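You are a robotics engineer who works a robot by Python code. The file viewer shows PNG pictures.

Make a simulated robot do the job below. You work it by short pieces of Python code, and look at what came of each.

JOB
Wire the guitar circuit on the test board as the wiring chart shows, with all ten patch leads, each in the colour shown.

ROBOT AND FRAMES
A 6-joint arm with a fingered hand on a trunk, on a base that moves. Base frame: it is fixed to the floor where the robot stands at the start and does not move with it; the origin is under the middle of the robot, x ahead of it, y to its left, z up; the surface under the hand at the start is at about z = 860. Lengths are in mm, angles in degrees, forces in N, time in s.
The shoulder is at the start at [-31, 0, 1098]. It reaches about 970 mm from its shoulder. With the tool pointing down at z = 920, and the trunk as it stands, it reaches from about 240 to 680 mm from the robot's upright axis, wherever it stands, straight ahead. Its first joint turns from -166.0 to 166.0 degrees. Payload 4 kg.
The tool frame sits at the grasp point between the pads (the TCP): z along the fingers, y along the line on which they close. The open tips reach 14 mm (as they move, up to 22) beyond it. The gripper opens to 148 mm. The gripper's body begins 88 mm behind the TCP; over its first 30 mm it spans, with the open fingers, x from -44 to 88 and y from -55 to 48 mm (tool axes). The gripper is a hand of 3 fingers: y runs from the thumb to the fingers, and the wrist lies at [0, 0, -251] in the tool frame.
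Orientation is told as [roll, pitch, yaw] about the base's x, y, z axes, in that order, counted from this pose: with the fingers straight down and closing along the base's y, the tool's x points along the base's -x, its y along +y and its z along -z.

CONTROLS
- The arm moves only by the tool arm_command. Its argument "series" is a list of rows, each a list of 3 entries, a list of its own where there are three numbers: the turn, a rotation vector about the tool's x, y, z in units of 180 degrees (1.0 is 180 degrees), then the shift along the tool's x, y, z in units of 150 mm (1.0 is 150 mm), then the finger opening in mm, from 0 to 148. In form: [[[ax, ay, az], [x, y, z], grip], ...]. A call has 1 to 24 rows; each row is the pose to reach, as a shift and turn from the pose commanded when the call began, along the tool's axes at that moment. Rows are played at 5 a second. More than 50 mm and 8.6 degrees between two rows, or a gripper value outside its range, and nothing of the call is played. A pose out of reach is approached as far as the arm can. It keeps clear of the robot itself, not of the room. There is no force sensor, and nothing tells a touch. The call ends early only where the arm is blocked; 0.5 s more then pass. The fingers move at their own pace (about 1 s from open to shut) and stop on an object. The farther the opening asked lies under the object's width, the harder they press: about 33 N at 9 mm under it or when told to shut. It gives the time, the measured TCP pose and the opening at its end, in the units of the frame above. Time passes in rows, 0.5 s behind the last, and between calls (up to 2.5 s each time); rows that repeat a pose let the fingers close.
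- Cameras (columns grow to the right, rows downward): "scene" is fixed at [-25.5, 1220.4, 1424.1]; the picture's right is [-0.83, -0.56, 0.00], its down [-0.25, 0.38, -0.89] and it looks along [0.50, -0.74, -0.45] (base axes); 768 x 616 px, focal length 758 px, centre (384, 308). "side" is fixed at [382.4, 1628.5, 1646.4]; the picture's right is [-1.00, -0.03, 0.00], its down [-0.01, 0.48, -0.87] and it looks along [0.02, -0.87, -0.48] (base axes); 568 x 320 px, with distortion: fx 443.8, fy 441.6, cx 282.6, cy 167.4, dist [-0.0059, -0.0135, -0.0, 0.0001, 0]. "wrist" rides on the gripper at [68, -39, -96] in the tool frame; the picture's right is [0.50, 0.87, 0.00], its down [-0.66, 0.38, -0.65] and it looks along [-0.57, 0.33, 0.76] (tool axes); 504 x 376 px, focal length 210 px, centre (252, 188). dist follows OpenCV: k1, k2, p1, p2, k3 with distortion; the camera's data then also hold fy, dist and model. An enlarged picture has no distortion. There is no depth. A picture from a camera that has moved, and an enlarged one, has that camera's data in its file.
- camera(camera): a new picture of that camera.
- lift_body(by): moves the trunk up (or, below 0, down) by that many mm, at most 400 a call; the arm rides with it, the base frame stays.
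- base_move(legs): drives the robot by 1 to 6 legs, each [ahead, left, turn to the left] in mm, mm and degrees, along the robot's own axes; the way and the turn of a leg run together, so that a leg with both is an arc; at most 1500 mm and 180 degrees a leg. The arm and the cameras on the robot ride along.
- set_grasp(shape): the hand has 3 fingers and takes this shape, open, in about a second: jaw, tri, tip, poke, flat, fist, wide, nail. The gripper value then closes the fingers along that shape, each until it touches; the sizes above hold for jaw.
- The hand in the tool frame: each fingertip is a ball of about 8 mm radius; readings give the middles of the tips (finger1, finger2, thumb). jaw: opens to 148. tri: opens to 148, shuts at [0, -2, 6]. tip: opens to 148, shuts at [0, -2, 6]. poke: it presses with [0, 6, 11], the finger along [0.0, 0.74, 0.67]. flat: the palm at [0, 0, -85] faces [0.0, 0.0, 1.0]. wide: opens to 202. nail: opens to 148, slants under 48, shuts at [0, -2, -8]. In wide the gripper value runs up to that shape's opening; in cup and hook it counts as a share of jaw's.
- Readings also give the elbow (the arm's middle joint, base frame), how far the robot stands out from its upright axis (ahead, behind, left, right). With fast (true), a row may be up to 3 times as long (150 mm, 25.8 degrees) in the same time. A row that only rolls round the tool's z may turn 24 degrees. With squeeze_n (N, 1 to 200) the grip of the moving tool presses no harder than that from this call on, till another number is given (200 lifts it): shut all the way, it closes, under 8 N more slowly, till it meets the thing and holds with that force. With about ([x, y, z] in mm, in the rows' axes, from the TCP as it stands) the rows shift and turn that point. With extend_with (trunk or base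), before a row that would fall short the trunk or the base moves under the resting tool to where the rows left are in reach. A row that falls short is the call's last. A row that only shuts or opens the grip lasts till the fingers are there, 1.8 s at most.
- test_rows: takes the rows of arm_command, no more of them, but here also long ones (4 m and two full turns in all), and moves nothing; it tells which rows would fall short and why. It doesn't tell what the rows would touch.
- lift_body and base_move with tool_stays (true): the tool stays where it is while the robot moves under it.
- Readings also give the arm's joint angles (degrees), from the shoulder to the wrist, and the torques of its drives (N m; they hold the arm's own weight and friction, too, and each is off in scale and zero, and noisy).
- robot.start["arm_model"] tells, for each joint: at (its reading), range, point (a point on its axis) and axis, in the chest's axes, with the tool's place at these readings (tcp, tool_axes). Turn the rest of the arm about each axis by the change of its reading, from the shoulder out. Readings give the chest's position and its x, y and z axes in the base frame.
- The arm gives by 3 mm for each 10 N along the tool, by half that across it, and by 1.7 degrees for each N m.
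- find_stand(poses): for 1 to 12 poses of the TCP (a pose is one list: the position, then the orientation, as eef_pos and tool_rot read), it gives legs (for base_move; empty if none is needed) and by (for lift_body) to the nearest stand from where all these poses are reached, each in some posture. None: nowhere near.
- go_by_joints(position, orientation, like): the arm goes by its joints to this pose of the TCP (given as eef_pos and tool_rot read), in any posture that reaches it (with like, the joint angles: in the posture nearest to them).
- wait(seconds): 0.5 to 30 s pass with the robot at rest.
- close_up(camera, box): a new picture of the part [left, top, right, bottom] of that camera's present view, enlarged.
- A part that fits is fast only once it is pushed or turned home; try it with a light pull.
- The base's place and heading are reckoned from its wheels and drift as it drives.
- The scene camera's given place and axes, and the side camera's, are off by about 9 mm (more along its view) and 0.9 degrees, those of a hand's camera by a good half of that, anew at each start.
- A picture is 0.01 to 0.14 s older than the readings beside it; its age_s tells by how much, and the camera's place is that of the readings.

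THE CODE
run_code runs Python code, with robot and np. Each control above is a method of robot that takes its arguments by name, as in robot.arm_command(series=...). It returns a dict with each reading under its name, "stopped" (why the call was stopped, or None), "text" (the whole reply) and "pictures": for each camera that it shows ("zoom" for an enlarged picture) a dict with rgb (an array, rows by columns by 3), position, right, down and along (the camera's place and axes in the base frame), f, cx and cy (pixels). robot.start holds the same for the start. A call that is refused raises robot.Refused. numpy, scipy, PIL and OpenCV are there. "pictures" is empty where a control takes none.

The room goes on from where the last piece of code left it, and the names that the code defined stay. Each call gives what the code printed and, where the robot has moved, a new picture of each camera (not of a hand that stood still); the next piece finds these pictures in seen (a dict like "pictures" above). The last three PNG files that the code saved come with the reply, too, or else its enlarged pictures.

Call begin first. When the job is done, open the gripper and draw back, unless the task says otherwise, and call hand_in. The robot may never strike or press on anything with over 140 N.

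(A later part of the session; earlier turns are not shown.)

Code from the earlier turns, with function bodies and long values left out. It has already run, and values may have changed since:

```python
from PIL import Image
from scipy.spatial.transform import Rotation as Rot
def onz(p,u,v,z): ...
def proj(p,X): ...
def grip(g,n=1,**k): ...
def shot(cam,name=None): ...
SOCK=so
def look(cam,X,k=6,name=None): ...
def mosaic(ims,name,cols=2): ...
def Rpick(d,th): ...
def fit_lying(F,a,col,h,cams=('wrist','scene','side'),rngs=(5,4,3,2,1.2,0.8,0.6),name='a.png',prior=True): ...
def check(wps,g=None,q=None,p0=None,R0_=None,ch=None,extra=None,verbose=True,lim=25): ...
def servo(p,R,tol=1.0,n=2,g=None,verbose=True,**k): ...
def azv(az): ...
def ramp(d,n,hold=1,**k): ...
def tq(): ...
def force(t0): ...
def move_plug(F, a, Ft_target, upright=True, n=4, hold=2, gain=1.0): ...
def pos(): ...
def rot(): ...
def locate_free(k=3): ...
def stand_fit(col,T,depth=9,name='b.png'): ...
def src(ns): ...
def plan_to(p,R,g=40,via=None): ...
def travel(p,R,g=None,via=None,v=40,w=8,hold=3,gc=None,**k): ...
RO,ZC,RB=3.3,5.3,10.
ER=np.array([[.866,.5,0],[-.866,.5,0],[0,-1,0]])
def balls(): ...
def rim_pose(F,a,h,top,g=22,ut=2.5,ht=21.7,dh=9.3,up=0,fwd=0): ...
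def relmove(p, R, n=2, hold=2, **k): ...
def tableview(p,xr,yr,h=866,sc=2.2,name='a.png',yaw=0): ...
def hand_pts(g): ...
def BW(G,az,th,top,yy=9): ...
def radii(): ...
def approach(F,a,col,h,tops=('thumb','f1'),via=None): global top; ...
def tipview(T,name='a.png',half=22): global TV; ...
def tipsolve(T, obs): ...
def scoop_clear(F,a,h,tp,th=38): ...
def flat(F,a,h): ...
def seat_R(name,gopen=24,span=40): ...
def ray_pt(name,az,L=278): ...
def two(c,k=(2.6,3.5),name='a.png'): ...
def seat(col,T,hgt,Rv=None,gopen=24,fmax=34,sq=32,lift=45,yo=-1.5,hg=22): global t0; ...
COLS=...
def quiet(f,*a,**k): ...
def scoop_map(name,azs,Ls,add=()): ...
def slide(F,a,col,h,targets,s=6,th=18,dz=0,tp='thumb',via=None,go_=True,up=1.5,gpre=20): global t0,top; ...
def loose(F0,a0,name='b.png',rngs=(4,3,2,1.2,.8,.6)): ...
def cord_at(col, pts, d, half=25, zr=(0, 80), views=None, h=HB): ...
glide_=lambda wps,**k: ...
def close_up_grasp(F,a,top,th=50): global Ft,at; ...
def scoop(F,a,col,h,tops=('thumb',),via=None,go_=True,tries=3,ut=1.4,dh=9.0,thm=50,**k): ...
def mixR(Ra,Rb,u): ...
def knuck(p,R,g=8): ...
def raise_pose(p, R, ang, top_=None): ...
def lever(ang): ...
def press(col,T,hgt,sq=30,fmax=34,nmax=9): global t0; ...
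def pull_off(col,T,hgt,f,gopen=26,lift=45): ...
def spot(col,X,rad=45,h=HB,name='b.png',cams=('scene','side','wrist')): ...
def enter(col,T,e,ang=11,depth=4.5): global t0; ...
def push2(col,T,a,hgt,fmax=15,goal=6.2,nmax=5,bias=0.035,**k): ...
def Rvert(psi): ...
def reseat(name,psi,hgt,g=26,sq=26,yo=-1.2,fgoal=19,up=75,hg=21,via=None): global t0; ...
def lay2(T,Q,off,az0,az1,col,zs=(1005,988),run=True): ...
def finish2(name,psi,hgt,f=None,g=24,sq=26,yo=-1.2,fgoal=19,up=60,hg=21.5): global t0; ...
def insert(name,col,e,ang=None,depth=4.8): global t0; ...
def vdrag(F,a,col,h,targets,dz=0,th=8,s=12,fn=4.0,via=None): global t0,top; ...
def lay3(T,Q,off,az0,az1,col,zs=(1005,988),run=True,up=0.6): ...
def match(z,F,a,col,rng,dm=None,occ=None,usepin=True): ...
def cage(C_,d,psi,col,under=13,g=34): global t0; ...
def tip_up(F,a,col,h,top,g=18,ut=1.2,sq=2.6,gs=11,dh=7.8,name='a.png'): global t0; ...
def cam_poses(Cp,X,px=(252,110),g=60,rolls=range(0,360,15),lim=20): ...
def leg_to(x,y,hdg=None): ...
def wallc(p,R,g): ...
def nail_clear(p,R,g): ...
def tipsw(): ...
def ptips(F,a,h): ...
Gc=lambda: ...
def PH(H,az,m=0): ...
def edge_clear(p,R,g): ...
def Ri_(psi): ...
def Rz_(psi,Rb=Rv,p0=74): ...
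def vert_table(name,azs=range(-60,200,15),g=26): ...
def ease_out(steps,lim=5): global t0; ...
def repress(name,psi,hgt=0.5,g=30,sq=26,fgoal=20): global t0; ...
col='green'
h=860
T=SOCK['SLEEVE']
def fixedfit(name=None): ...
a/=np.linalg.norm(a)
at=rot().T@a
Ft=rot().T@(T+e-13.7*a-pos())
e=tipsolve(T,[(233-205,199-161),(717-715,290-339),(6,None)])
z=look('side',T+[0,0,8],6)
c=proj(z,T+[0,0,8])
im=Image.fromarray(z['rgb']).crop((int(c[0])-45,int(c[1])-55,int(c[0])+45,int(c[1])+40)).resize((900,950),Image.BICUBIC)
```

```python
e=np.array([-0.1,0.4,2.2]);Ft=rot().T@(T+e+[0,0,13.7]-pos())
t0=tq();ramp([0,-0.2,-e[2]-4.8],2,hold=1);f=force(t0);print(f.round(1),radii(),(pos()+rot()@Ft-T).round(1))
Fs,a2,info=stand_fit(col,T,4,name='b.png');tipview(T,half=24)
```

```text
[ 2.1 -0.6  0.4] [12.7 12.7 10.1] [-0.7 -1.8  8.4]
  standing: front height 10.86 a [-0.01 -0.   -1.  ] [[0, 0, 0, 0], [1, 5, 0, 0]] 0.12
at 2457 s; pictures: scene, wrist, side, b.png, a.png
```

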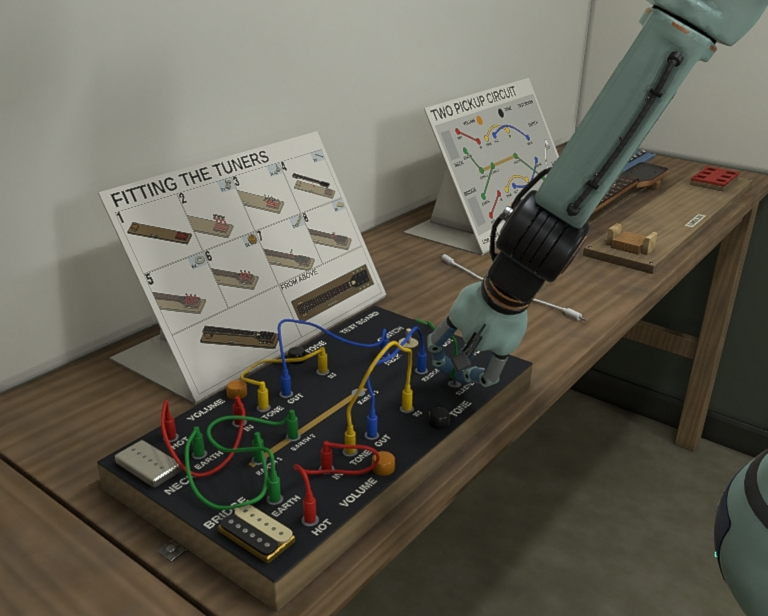

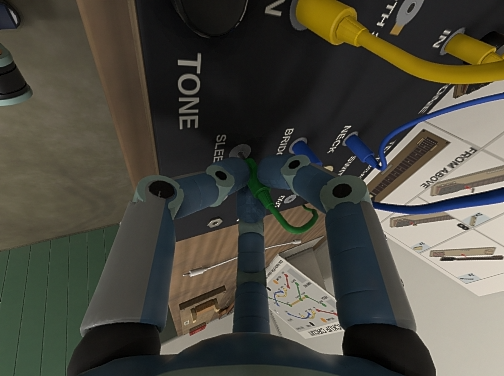

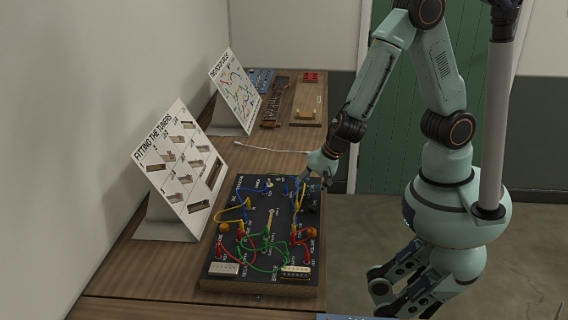

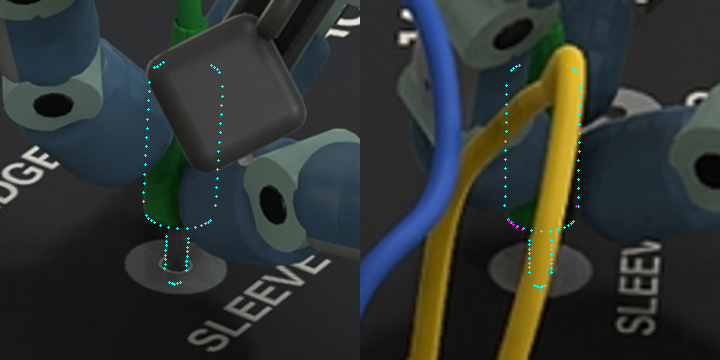

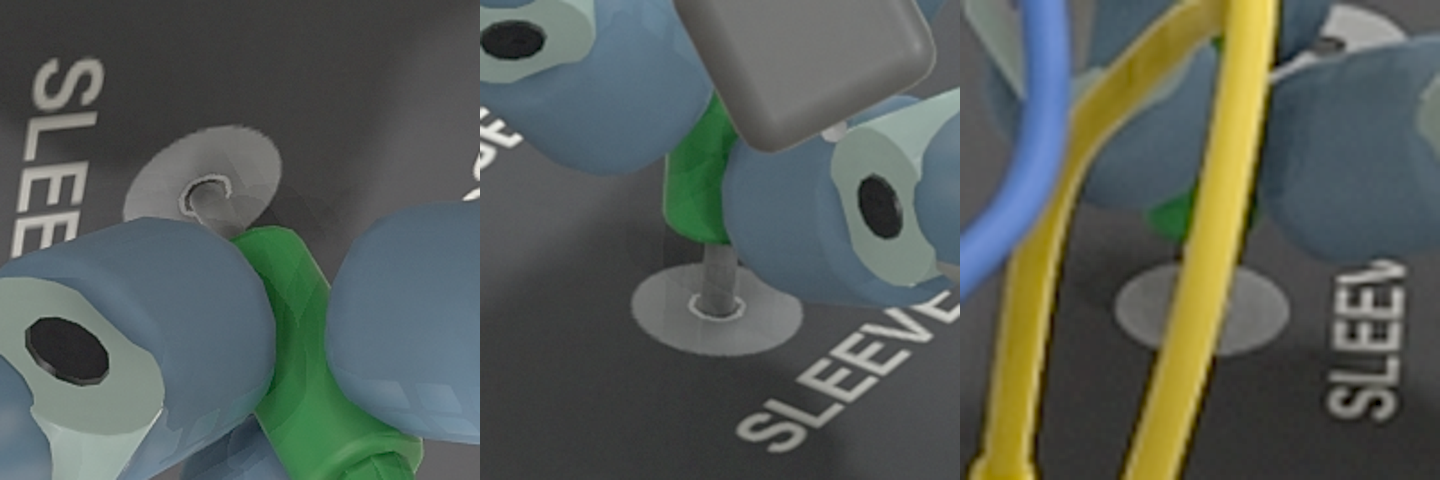

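```python
lever(6);print(force(t0).round(1),radii());Fs,a2,info=stand_fit(col,T,3.3,name=None)
for i in range(2):
    ramp([0,0,-3.3],2,hold=1);f=force(t0);print(f.round(1),radii());Fs,a2,info=stand_fit(col,T,13.7-(Fs[2]-T[2])+2,name='b.png')
    if f[2]>13: break
tipview(T,half=26)
```

```text
[ 2.1 -0.9  0.5] [13.5 11.5  8.6]
  standing: front height 10.63 a [ 0.01  0.01 -1.  ] [[3, 10, 0, 0], [2, 7, 0, 0]] 0.05
[ 1.  -0.8  3.9] [12.5 11.5  8.7]
  standing: front height 7.91 a [ 0.01  0.02 -1.  ] [[3, 9, 0, 0], [2, 8, 0, 0]] 0.08
[ 2.3 -0.6  5.9] [12.7 12.5  8.7]
  standing: front height 5.93 a [ 0.03  0.01 -1.  ] [[3, 9, 0, 0], [2, 8, 0, 0]] 0.19
at 2460 s; pictures: scene, wrist, side, b.png, a.png
```

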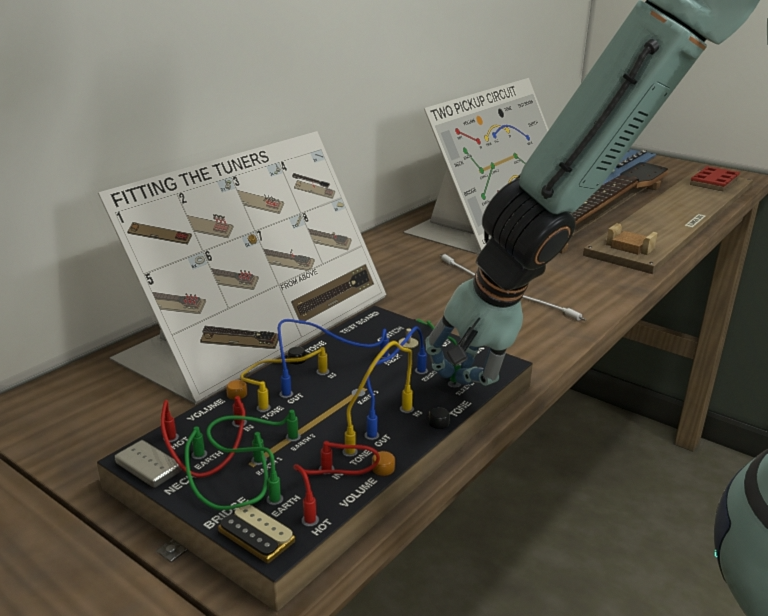

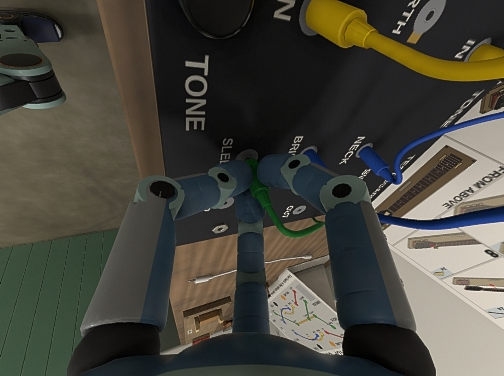

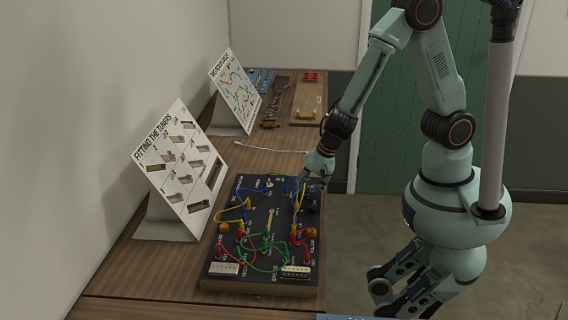

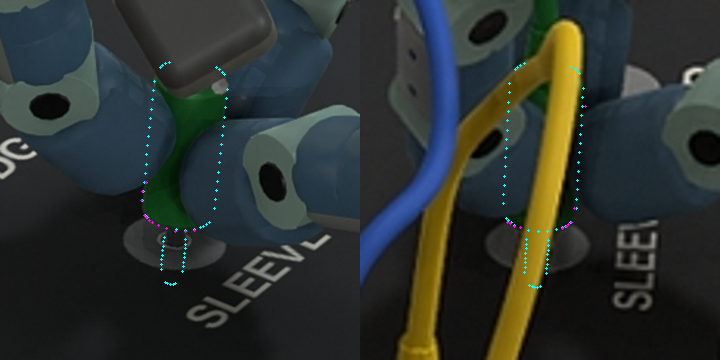

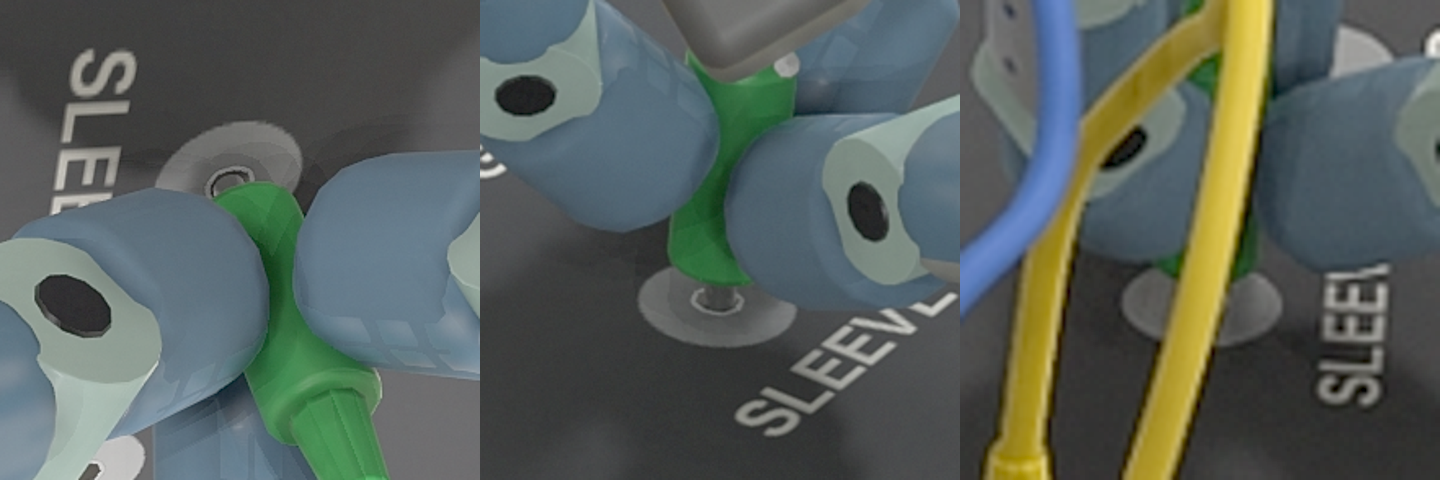

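```python
a,hgt,f=push2(col,T,a2,Fs[2]-T[2],goal=5.5,nmax=1);print(hgt,f)
r=finish2('SLEEVE',-15,hgt,f,up=3)
two([370,450,940],(3.2,4.2),'c.png')
```

```text
standing: front height 4.43 a [ 0.04  0.   -1.  ] [[2, 8, 0, 0], [7, 5, 0, 0]] 0.17
   force [ 2.7 -0.5 13.2] [13.6 12.6  8.7]
4.431417095526172 [ 2.69 -0.53 13.25]
SLEEVE {}
 grip [ 0.5  0.3 -7.4] [11.3 11.  10.1]
  standing: front height 4.66 a [ 0.02  0.   -1.  ] [[6, 16, 0, 0], [5, 9, 0, 0]] 0.15
   force [-0.3 -1.1 17.8] slip 1.3 [11.3 10.4 10.1]
  standing: front height 4.06 a [ 0.01  0.   -1.  ] [[6, 17, 0, 0], [5, 9, 0, 0]] 0.16
   force [-1.5 -0.9 24.5] slip 2.1 [11.3 10.4 10.1]
  standing: front height 1.75 a [ 0.02 -0.01 -1.  ] [[6, 17, 0, 0], [5, 9, 0, 0]] 0.1
   force [-0.4 -0.8 22. ] slip 1.7 [11.3 10.4 10.1]
  standing: front height -0.01 a [ 0.01 -0.05 -1.  ] [[6, 15, 0, 0], [5, 8, 0, 0]] 0.12
   force [-0.1 -1.8 21.7] slip 1.5 [10.1 10.4 10.1]
   pull 4.8   pull -1.6   pull -4.8
  standing: front height 1.11 a [ 0.04 -0.01 -1.  ] [[28, 21, 0, 0], [21, 9, 0, 0]] 0.14
at 2477 s; pictures: scene, wrist, side, b.png, a.png, c.png
```

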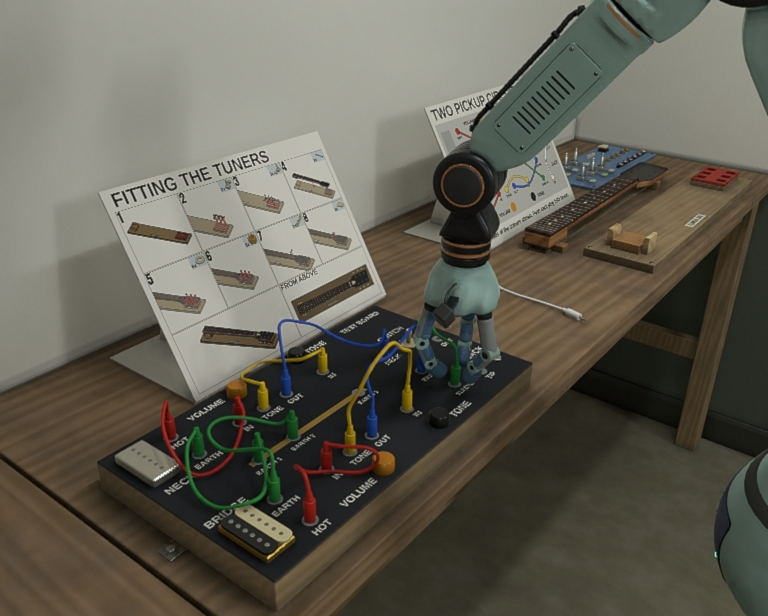

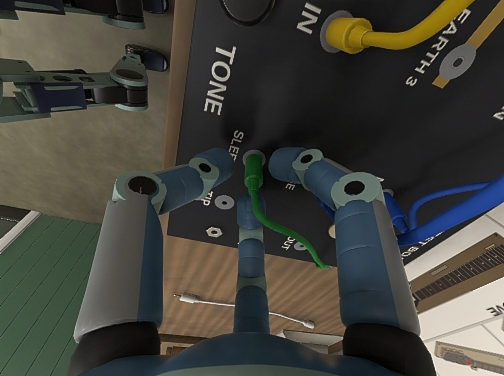

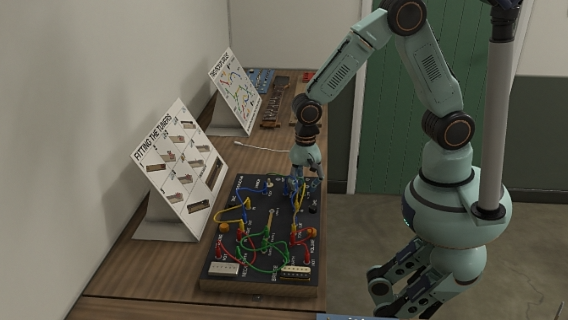

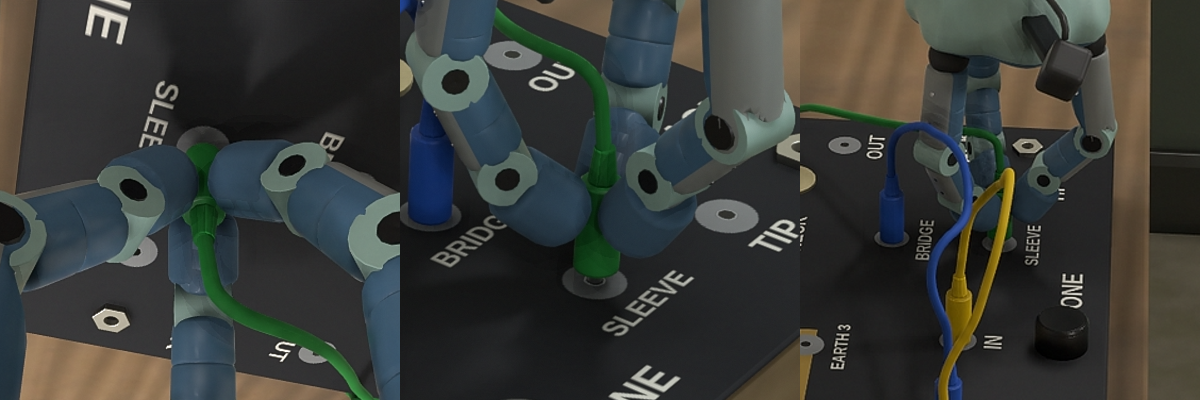

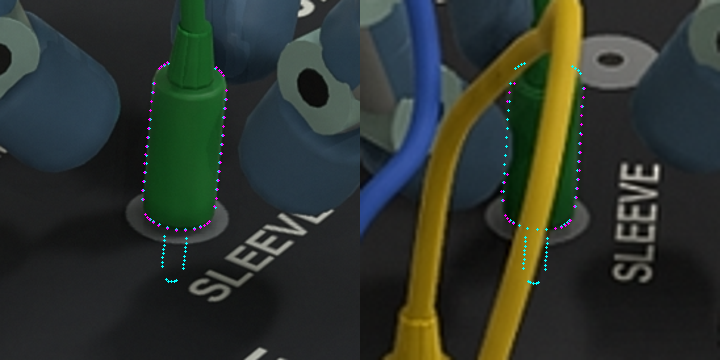

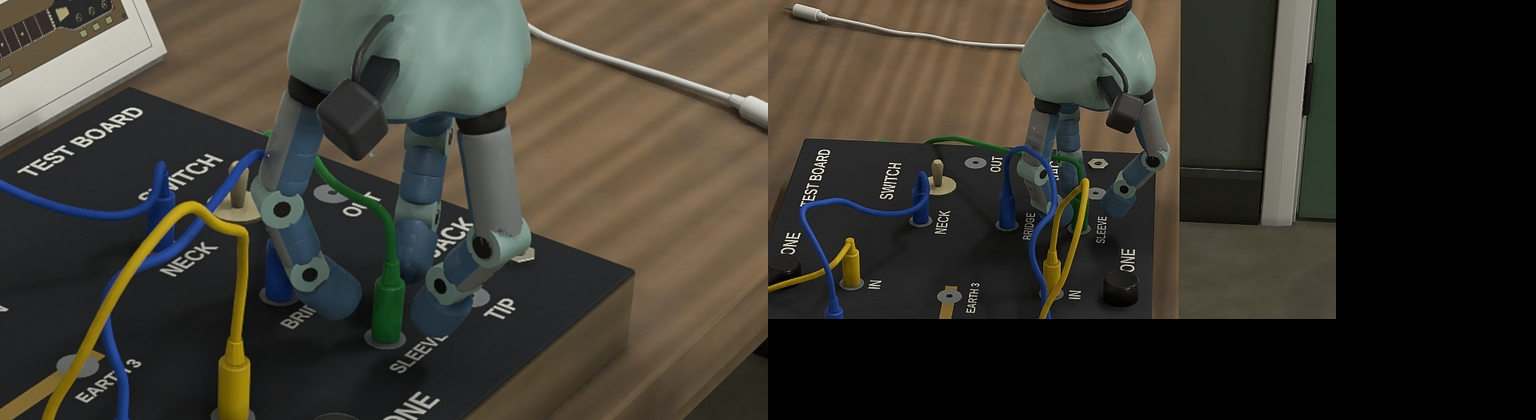

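```python
def repress(name,psi,hgt=0.5,g=30,sq=26,fgoal=17,pull=-2.5):
    global t0
    T_=SOCK[name];c_=COLS[name];R=Rvert(psi);pv=T_+[0,0,hgt+27]-1.2*R[:,1]
    relmove(pv,R,n=2,hold=1,g=g);servo(pv,R,tol=0.9,verbose=False)
    t0=tq();grip(0,2,squeeze_n=sq);print(' grip',force(t0).round(1),radii());z0=pos()[2]-hgt
    for i in range(6):
        ramp([0,0,-(5.5 if i==0 else 1.6)],2 if i==0 else 1,hold=1);f=force(t0);Fs,as_,info=stand_fit(c_,T_,13.7-hgt,name=None);hgt=max(0,Fs[2]-T_[2]);slip=z0-(pos()[2]-hgt);print('   force',f.round(1),'slip %.1f'%slip,radii())
        if (f[2]>fgoal and hgt<0.3) or f[2]>26 or slip>5 or np.linalg.norm(f[:2])>7 or radii().min()<5: break
    ramp([0,0,f[2]*0.25],2,hold=1)
    for i in range(4):
        f=force(t0);print('   pull',f[2].round(1),end='')
        if f[2]<pull+1: break
        ramp([0,0,np.clip((f[2]-pull)*0.2,0.6,1.6)],1,hold=1)
    print();ramp([0,0,-1.2],1,hold=0);grip(g,2)
repress('SLEEVE',-15,1.1,g=26);stand_fit('green',T,13.7,name='a.png')
```

```text
grip [ 1.2  1.1 -5.6] [11.7 10.1 10.1]
  standing: front height 0.99 a [ 0.05 -0.01 -1.  ] [[6, 17, 0, 0], [6, 8, 0, 0]] 0.17
   force [ 1.8  0.2 11.9] slip 1.0 [11.7 10.1 10.1]
  standing: front height 0.44 a [ 0.04 -0.01 -1.  ] [[6, 17, 0, 0], [6, 8, 0, 0]] 0.18
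   force [ 2.5  0.5 13.9] slip -0.3 [11.7  9.2 10.1]
  standing: front height -0.14 a [ 0.03 -0.01 -1.  ] [[6, 17, 0, 0], [6, 8, 0, 0]] 0.18
   force [ 1.8  0.4 16.5] slip 0.3 [11.7  9.2 10. ]
  standing: front height -0.21 a [ 0.02 -0.01 -1.  ] [[5, 17, 0, 0], [6, 8, 0, 0]] 0.15
   force [ 2.7 -0.2 21.1] slip 0.6 [11.7  9.2 10. ]
   pull 6.5   pull 2.7   pull -1.2   pull -1.6
  standing: front height 0.19 a [ 0.03 -0.02 -1.  ] [[28, 21, 0, 0], [20, 8, 0, 0]] 0.14
at 2488 s; pictures: scene, wrist, side, a.png
```

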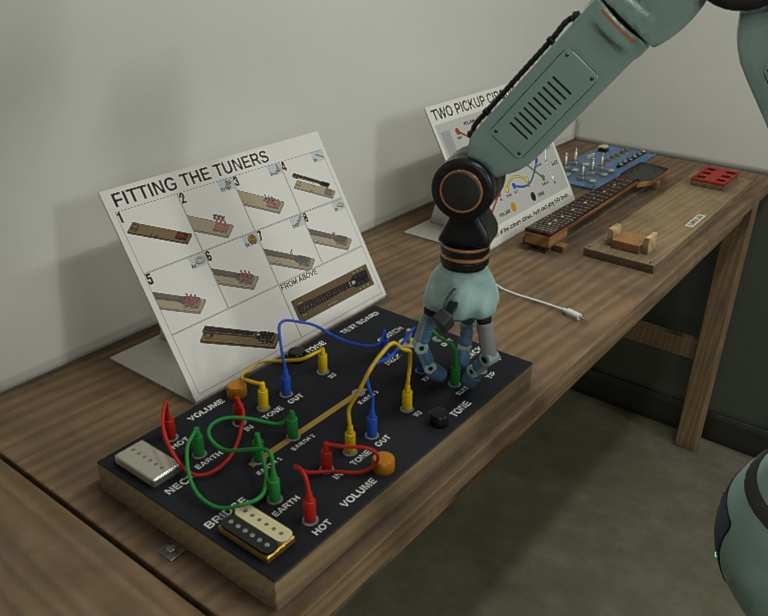

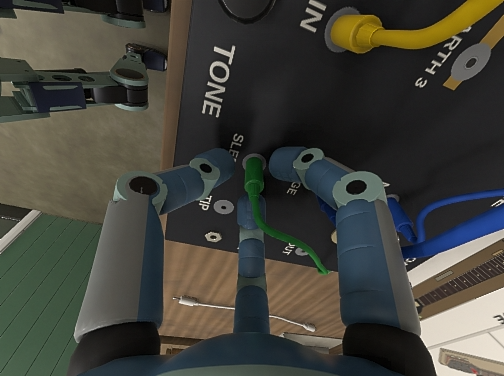

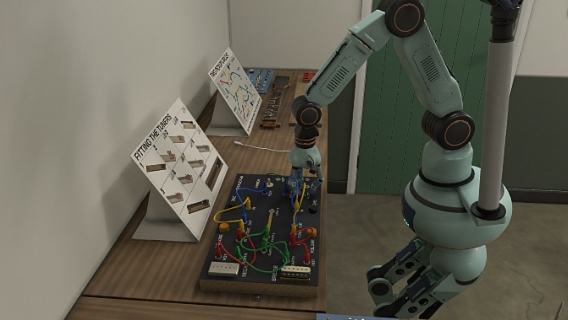

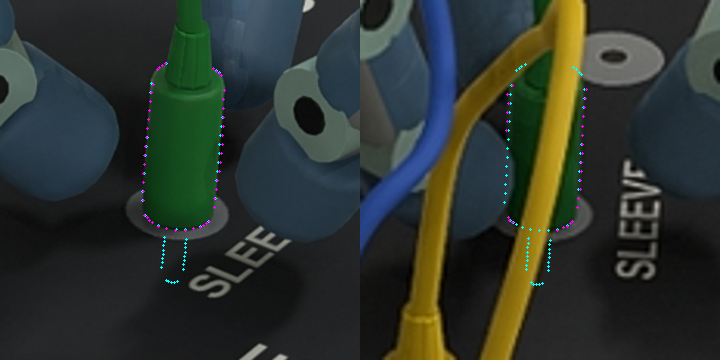

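```python
ok=ease_out([[0,0,20],[-4,-3,20],[-6,-5,25],[-3,-5,25],[0,0,30]]);print(ok)
if ok:
    im=tableview((420,330,1100),(300,600),(180,520),h=866,sc=2.4,name='a.png')
    pt,Rt,n=locate_free();print('seen',n,'dev',pt-pos(),np.degrees(Rot.from_matrix(Rt@rot().T).as_rotvec()))
```

```text
[346. 481. 945.] [0.  0.2 0.6] [22.  22.  21.5]
[344. 476. 965.] [-0.4  0.  -0.1] [22.  22.  21.5]
[337. 471. 989.] [-0.2 -0.1  0.5] [22.  22.  21.5]
[ 334.  467. 1015.] [-0.3  0.   1. ] [22.  22.  21.5]
[ 335.  468. 1043.] [-0.3 -0.1 -0.1] [22.  22.  21.5]
True
seen 2 dev [-0.67  0.72 -1.02] [ 0.    0.   -0.11]
at 2495 s; pictures: scene, wrist, side, a.png
```

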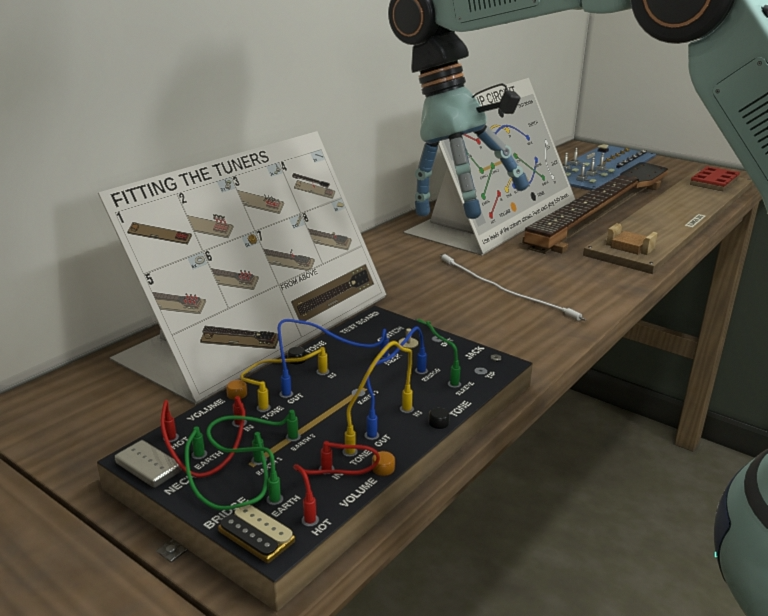

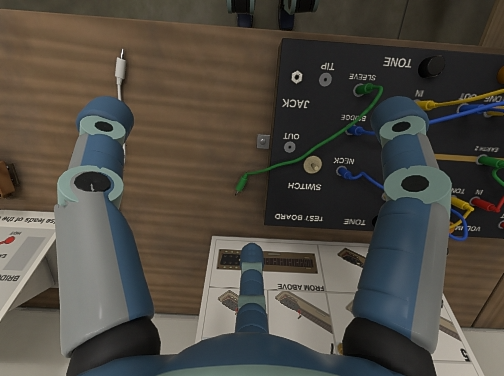

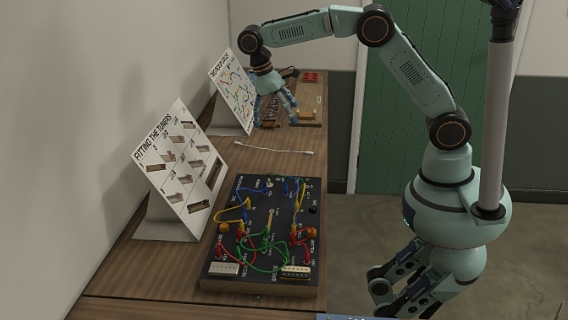

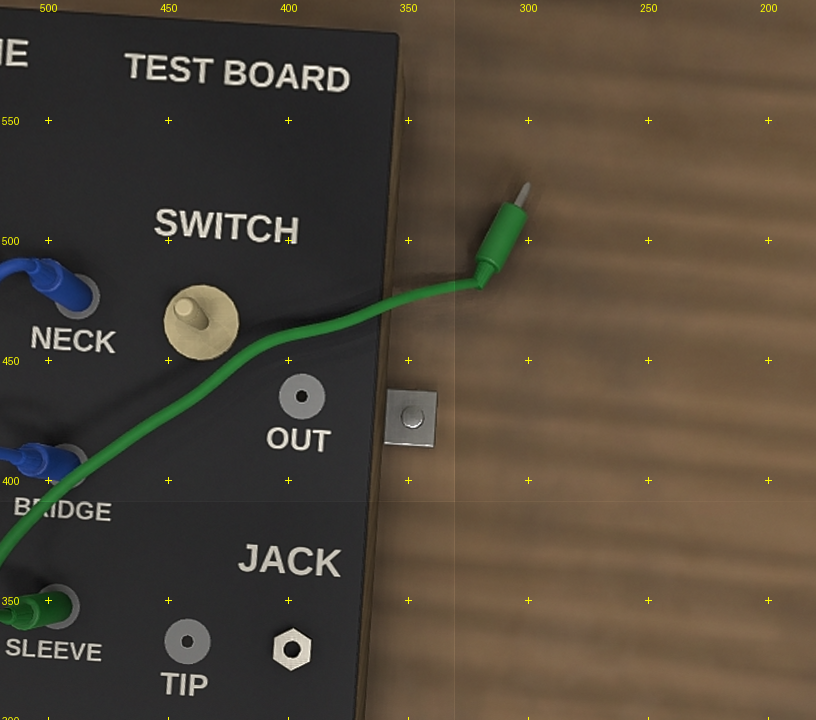

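```python
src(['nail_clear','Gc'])
F,a=fit_lying(np.array([513,305,866.]),azv(-25),col,866,cams=['wrist'],name='b.png')[:2]
def sc_edge(F_,az,th=44):
    a_=azv(az);G=F_-a_*21;G[2]=872
    return min(edge_clear(*rim_pose(F_,a_,860,'thumb',g=18,ut=1,ht=19.5,dh=9.3),20),edge_clear(*BW(G,az,th,'thumb'),10),edge_clear(*BW(G,az,35,'thumb'),12))
azs=range(-90,21,10);print('      ',list(azs))
for phi in(-48,-52,-56,-60,-65,-70,-80):
    rear=np.r_[SOCK['SLEEVE'][:2]+213*azv(phi)[:2],866];print(phi,rear[:2].round(0),[int(sc_edge(rear+36*azv(az),az)) for az in azs])
```

```text
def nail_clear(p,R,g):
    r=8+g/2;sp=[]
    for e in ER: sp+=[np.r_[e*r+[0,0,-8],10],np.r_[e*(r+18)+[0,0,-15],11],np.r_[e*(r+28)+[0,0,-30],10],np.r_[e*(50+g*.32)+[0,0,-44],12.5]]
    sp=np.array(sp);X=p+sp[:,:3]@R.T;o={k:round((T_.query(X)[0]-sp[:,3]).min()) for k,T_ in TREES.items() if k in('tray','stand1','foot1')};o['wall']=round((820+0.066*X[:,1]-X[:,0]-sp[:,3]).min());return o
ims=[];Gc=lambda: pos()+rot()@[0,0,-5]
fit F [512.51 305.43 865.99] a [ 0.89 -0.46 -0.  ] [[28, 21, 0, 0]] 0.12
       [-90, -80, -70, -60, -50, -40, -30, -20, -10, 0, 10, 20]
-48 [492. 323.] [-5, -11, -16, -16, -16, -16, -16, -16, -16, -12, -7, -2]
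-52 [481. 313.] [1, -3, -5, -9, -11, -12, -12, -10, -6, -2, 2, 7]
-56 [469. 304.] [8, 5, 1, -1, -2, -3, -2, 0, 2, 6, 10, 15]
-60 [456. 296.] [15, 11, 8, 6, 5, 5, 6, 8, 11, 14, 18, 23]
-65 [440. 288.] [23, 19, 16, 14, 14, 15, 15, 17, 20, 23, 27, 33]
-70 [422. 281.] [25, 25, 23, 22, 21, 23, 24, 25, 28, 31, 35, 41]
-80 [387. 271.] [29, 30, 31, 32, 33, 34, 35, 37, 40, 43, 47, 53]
at 2495 s; pictures: b.png
```

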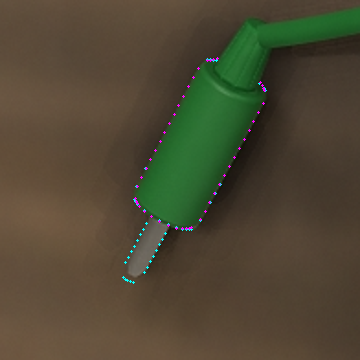

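```python
def thumb_pose(B,psi,tilt=24):
    R=Rpick(-azv(psi),-tilt);return (np.array(B,float)-R@(ER[2]*(82+RO)+[0,0,ZC]),R)
B0=F-a*15+azv(-27+90)*20;B0[2]=872
for psi in(-90,-60,-30,0):
    p,R=thumb_pose(B0,psi);X=p+hand_pts(148)[:,:3]@R.T;print(psi,X[[0,10,20,22,25,29]].round(0).tolist(),edge_clear(p,R,148))
    try:
        wps=plan_to(p+[0,0,60],R,148);ok,c,q=check(wps+[(p,R),(p+azv(-130)*60,R)],g=148,verbose=False);print('   ',ok,q.round(0),{k:round(v) for k,v in c.items() if v<30})
    except Exception as ex: print(ex)
```

```text
-90 [[582.0, 213.0, 924.0], [434.0, 213.0, 924.0], [508.0, 330.0, 872.0], [508.0, 328.0, 893.0], [508.0, 328.0, 924.0], [508.0, 322.0, 975.0]] 18.0
    True [ 10.  33.  92. -31.  47. 103.] {'table': 2, 'board': 18}
-60 [[631.0, 266.0, 924.0], [503.0, 192.0, 924.0], [508.0, 330.0, 872.0], [509.0, 329.0, 893.0], [509.0, 328.0, 924.0], [512.0, 323.0, 975.0]] 18.0
    True [ 10.  32.  95. -32.  33.  76.] {'stand2': 1, 'table': 2, 'board': 18}
-30 [[646.0, 336.0, 924.0], [573.0, 208.0, 924.0], [508.0, 330.0, 872.0], [510.0, 329.0, 893.0], [510.0, 329.0, 924.0], [515.0, 326.0, 975.0]] 17.8
    True [ 11.  31.  97. -17.  22.  34.] {'stand2': -7, 'table': 2, 'board': 17}
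0 [[625.0, 404.0, 924.0], [625.0, 256.0, 924.0], [508.0, 330.0, 872.0], [510.0, 330.0, 893.0], [511.0, 330.0, 924.0], [516.0, 330.0, 975.0]] 16.9
    True [ 13.  31.  97.  19.  21. -28.] {'stand2': 5, 'table': 2, 'board': 16}
at 2495 s; pictures: none, as the robot has not moved
```

```python
p,R=thumb_pose(B0,-95)
travel(p+[0,0,70],R,g=148,squeeze_n=200,hold=2,via=[p+[-40,0,140]]);servo(p+[0,0,50],R,verbose=False);t0=tq();ramp([0,0,-50],5,hold=1);print(balls()[2].round(1),force(t0).round(1))
Image.fromarray(shot('wrist')['rgb']).save('a.png')
ramp(azv(-122)*34,8,hold=2);print(balls()[2].round(1),force(t0).round(1))
z=look('wrist',np.array([480,300,866.]),1.8,'b.png')
```

```text
[507.5 330.5 870.9] [ 0.3 -0.9 -0.9]
[488.6 302.7 872.1] [ 0.4 -0.4 -0.3]
at 2505 s; pictures: scene, wrist, side, a.png, b.png
```

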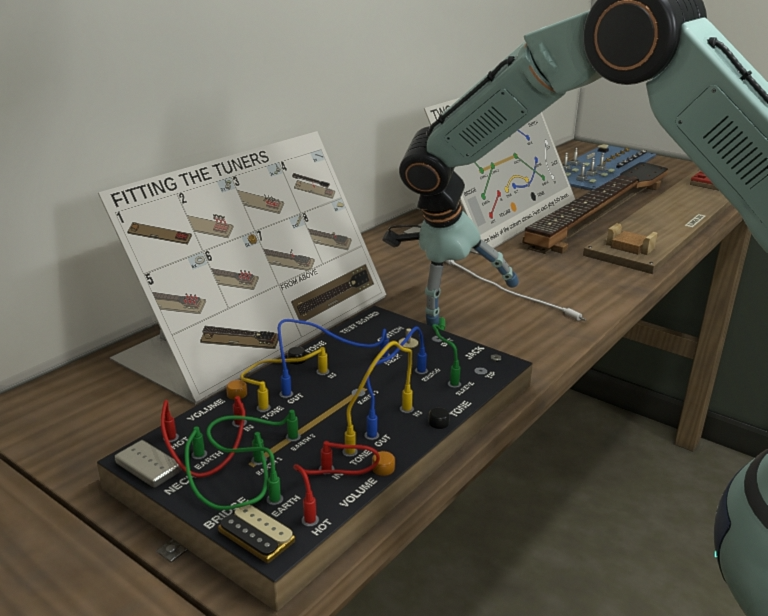

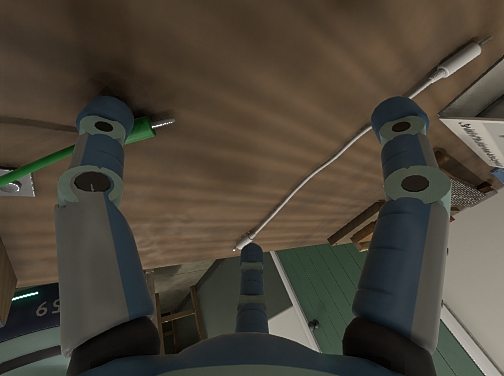

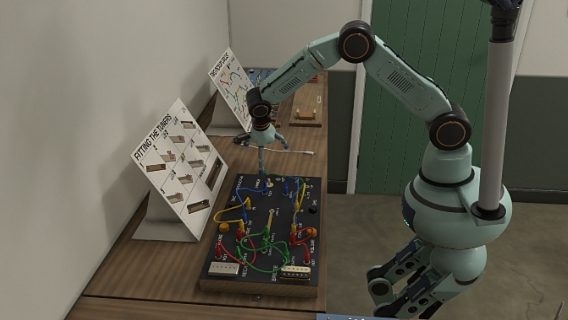

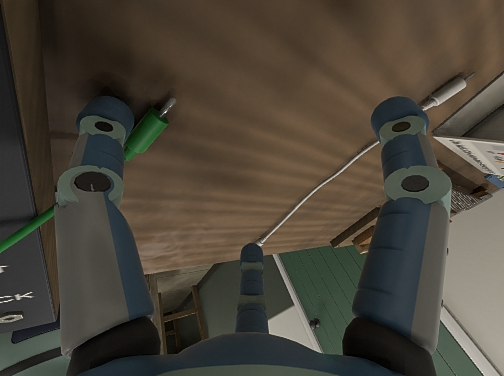

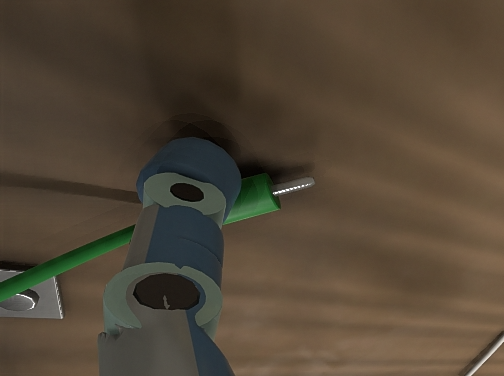

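```python
print(onz(z,278,192,866).round(1),onz(z,313,182,866).round(1))
Fq=onz(z,278,192,866);aq=onz(z,313,182,866)-Fq;aq/=np.linalg.norm(aq);print(np.degrees(np.arctan2(aq[1],aq[0])),'thumb s',(Fq-balls()[2])@aq,'rear',(Fq-36*aq).round(0),np.linalg.norm((Fq-36*aq-SOCK['SLEEVE'])[:2]))
```

```text
[483.3 278.8 866. ] [489.6 268.7 866. ]
-58.11680102393962 thumb s 17.527734152094926 rear [464. 309. 866.] 206.3805573839856
at 2505 s; pictures: none, as the robot has not moved
```

```python
ramp(azv(-142)*25,6,hold=2);print(balls()[2].round(1),force(t0).round(1))
z=look('wrist',np.array([460,280,866.]),1.8,'b.png')
```

```text
[468.9 286.2 871.8] [0.2 0.1 1. ]
at 2507 s; pictures: scene, wrist, side, b.png
```

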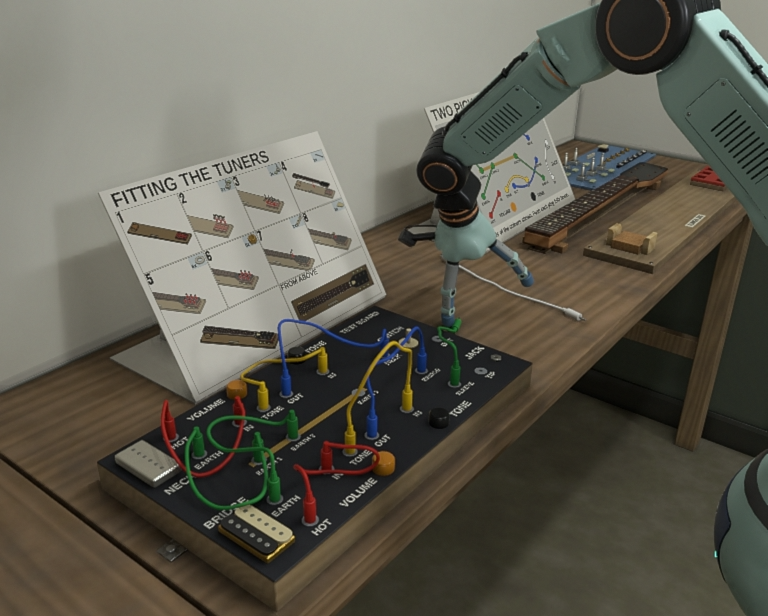

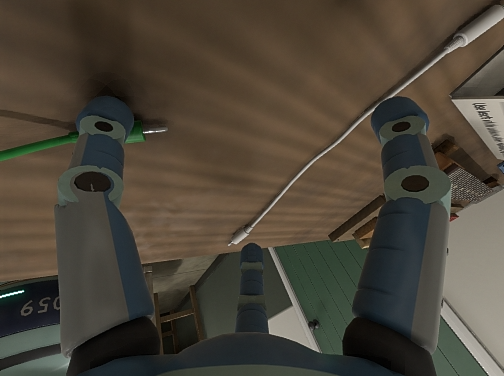

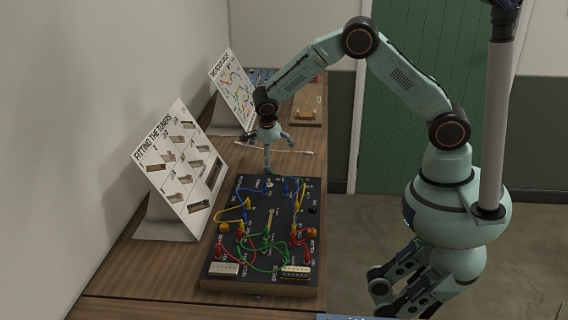

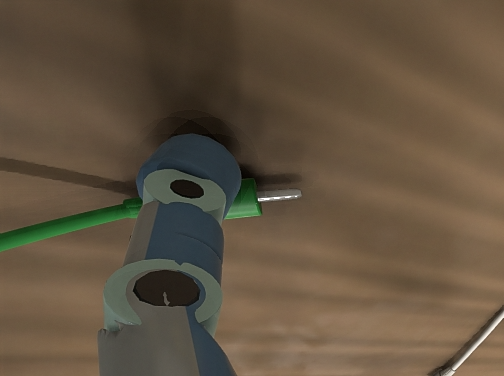

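```python
Fq=onz(z,260,198,866);aq=onz(z,301,193,866)-Fq;aq/=np.linalg.norm(aq);print(Fq.round(0),np.degrees(np.arctan2(aq[1],aq[0])),'thumb s',(Fq-balls()[2])@aq,'rear',(Fq-36*aq).round(0),np.linalg.norm((Fq-36*aq-SOCK['SLEEVE'])[:2]))
ramp(azv(-163)*34,8,hold=2);print(balls()[2].round(1),force(t0).round(1));i1=Image.fromarray(look('wrist',np.array([430,275,866.]),1.8)['rgb'])
ramp(azv(12)*22,12,hold=4);z=look('wrist',np.array([430,275,866.]),1.8);mosaic([i1,Image.fromarray(z['rgb'])],'a.png',2)
```

```text
[459. 267. 866.] -69.03084372885029 thumb s 14.207581458672639 rear [446. 301. 866.] 204.37603877335877
[438.3 276.6 869.7] [0.2 0.7 3.7]
at 2513 s; pictures: scene, wrist, side, a.png
```

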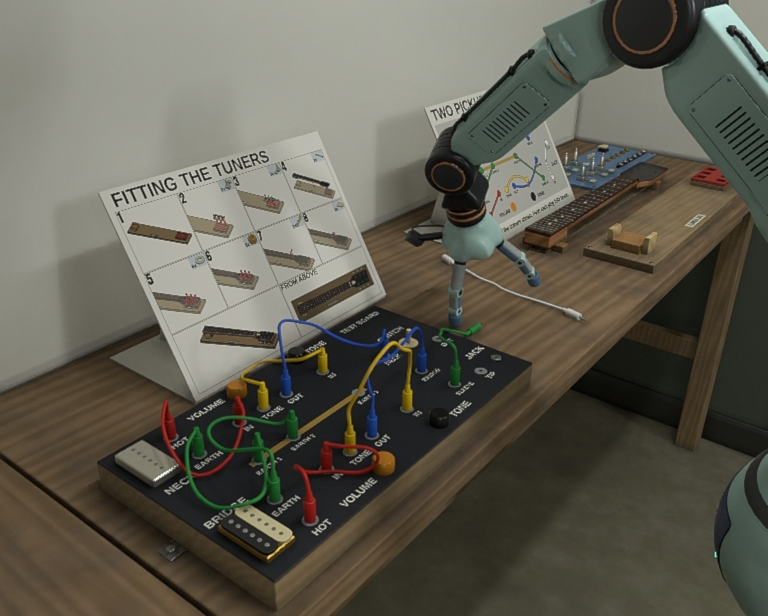

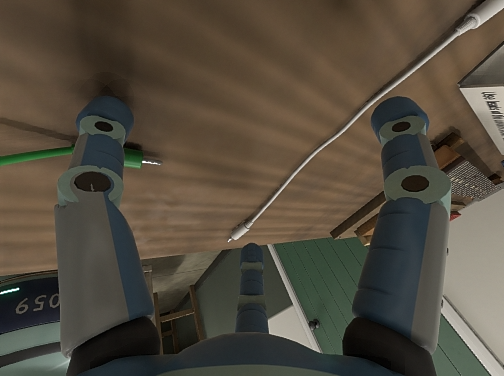

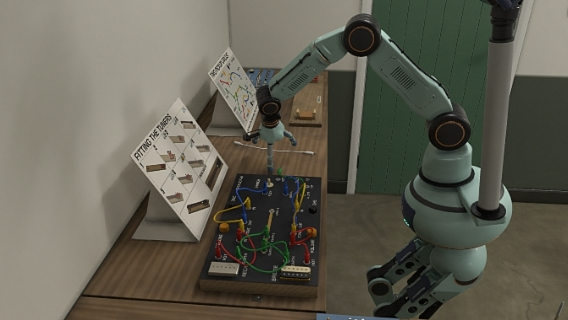

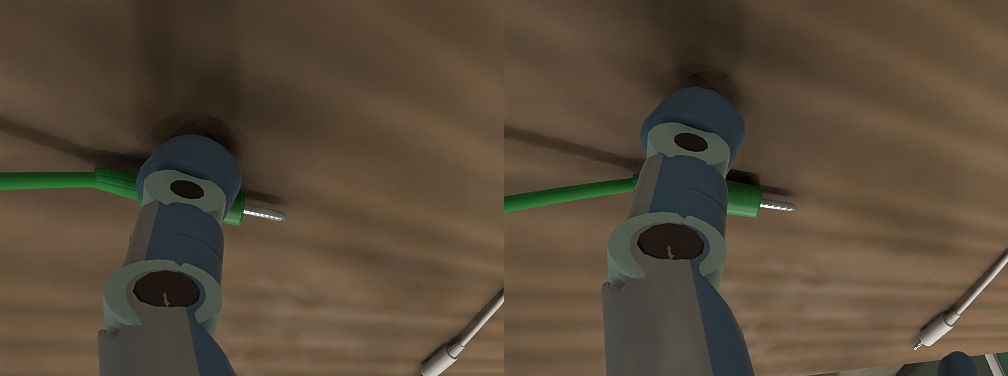

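```python
ramp([5,0,70],4,hold=2)
Fq=onz(z,757-504,202,866);aq=onz(z,795-504,206,866)-Fq;aq/=np.linalg.norm(aq)
F,a=fit_lying(Fq,aq,col,866,cams=['wrist','scene'],name='b.png',rngs=(6,4,3,2,1.2,.8,.6))[:2];az=np.degrees(np.arctan2(a[1],a[0]));print(az,[sc_edge(F,az,th) for th in(40,44,47)])
```

```text
fit F [425.87 261.79 865.53] a [-0.1  -0.99  0.  ] [[5, 8, 0, 0], [28, 21, 0, 0]] 0.16
-95.6079693687522 [np.float64(21.6), np.float64(17.0), np.float64(13.4)]
at 2514 s; pictures: scene, wrist, side, b.png
```

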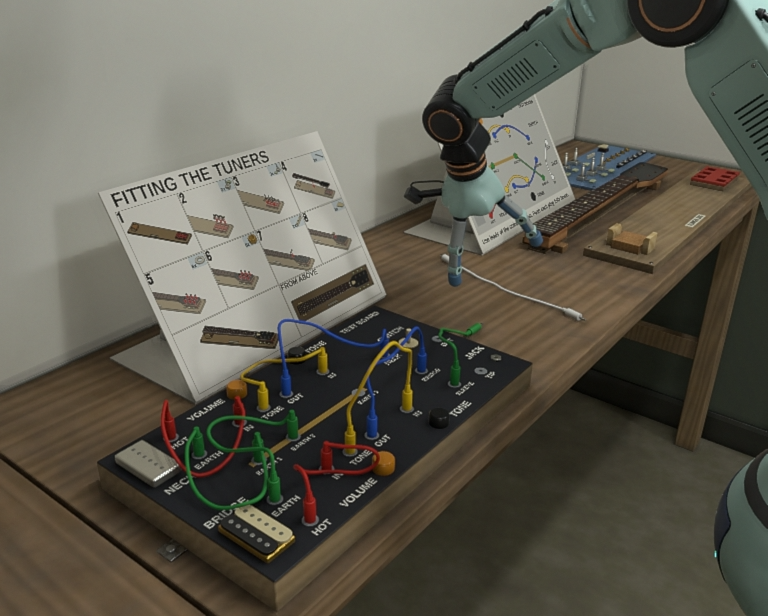

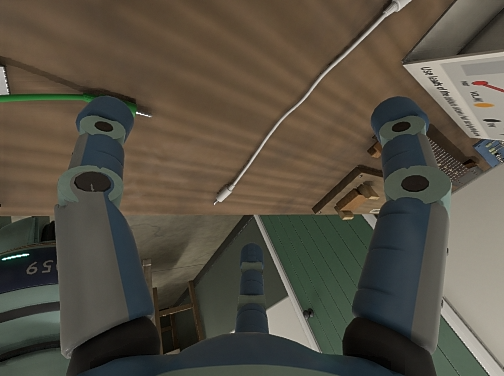

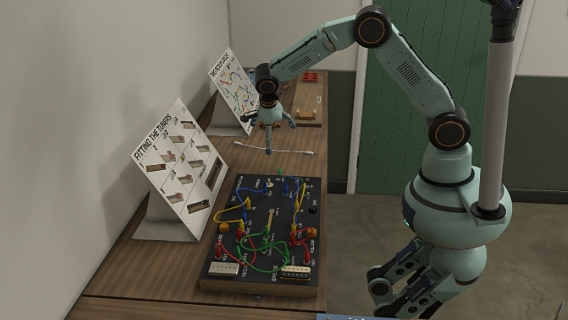

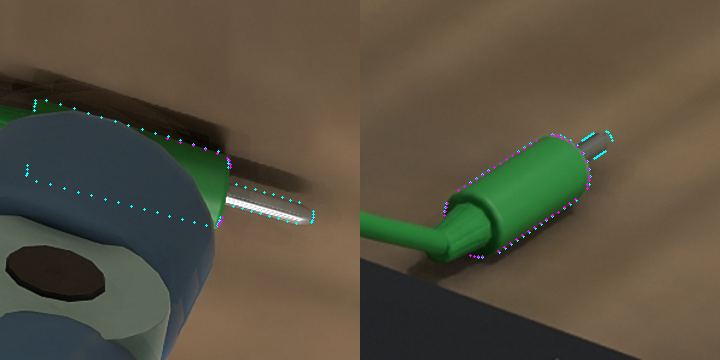

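```python
F,a=flat(F,a,h);print(scoop_clear(F,a,h,'thumb',44))
F,a=approach(F,a,col,h,('thumb',),[np.array([440,260,1000.])]);az=np.degrees(np.arctan2(a[1],a[0]));print(az,sc_edge(F,az,44))
if sc_edge(F,az,44)>6: F,a,ok=scoop(F,a,col,h,thm=45,dh=9.3,ut=2.0,go_=False,tries=1);print(ok,Ft,at,radii())
```

```text
clear {}
24
top thumb [  6.  30. 101. -23.  42. -72.]
fit F [427.42 262.46 866.01] a [-0.1  -0.99 -0.  ] [[28, 16, 0, 0]] 0.16
-95.56240623286814 16.3
fit F [426.93 261.78 866.  ] a [-0.1  -0.99 -0.  ] [[15, 4, 0, 0]] 0.04
 pressed 8.5 [[-27.5, -17.8, 10.1], [-28.6, 17.2, 10.2], [-0.4, -0.3, 19.9]]
F [426.5 260.3 867.7] slope 12.4 az -93.2 [[13, 5, 0, 0], [7, 8, 0, 0], [6, 11, 0, 0]] 0.32
  s [24.5 24.1 -1.2] dist [16.5 18.7 12.8] gaps [101.  94. 165.] angle to tool 60 r [16.4 16.8 16.8]
F [425.3 261.1 865.8] slope 18.0 az -95.5 [[0, 6, 0, 0], [11, 8, 0, 0], [17, 16, 0, 0]] 0.18
  s [23.2 24.2  0.1] dist [17.2 17.8 16.1] gaps [ 96.  94. 170.] angle to tool 54 r [16.4 16.8 16.6]
 tipped, force 8.2, tips at 11.7
 closed 8.8 [[-19.8, -17.6, 11.0], [-19.9, 14.2, 10.9], [5.7, -1.9, 19.4]]
F [425.3 260.6 865.6] slope 17.4 az -95.9 [[18, 4, 0, 0], [11, 8, 0, 0], [14, 8, 0, 0]] 0.13
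  s [22.  22.2  0.2] dist [16.1 15.8 14.4] gaps [ 96.  93. 170.] angle to tool 55 r [14.4 14.6 15.5]
try 0 ok
tilt 45
tilt1 [14.4 14.6 13.5] [ 0.7  0.6 -0.5]
g8 [14.4 14.5 12.8]
tilt2 [14.4 14.5 11.9] [ 1.4  0.3 -2.2] [13.4 13.2]
g5 [13.2 13.1 10.7]
lifted [11.9 12.6  8.4]
g2 [11.9 12.6  8.4]
F [425.  261.4 885.7] slope 14.2 az -92.8 [[8, 10, 0, 0], [0, 2, 0, 0], [0, 0, 0, 0]] 0.13
  s [20.7 19.7 11.4] dist [12.9 15.9 13. ] gaps [100. 107. 153.] angle to tool 31 r [11.9 12.6  8.4]
fit not used
True [ 0.   -3.71 24.26] [ 0.   -0.47  0.88] [11.9 12.6  8.4]
at 2529 s; pictures: scene, wrist, side, a.png, b.png, c.png
```

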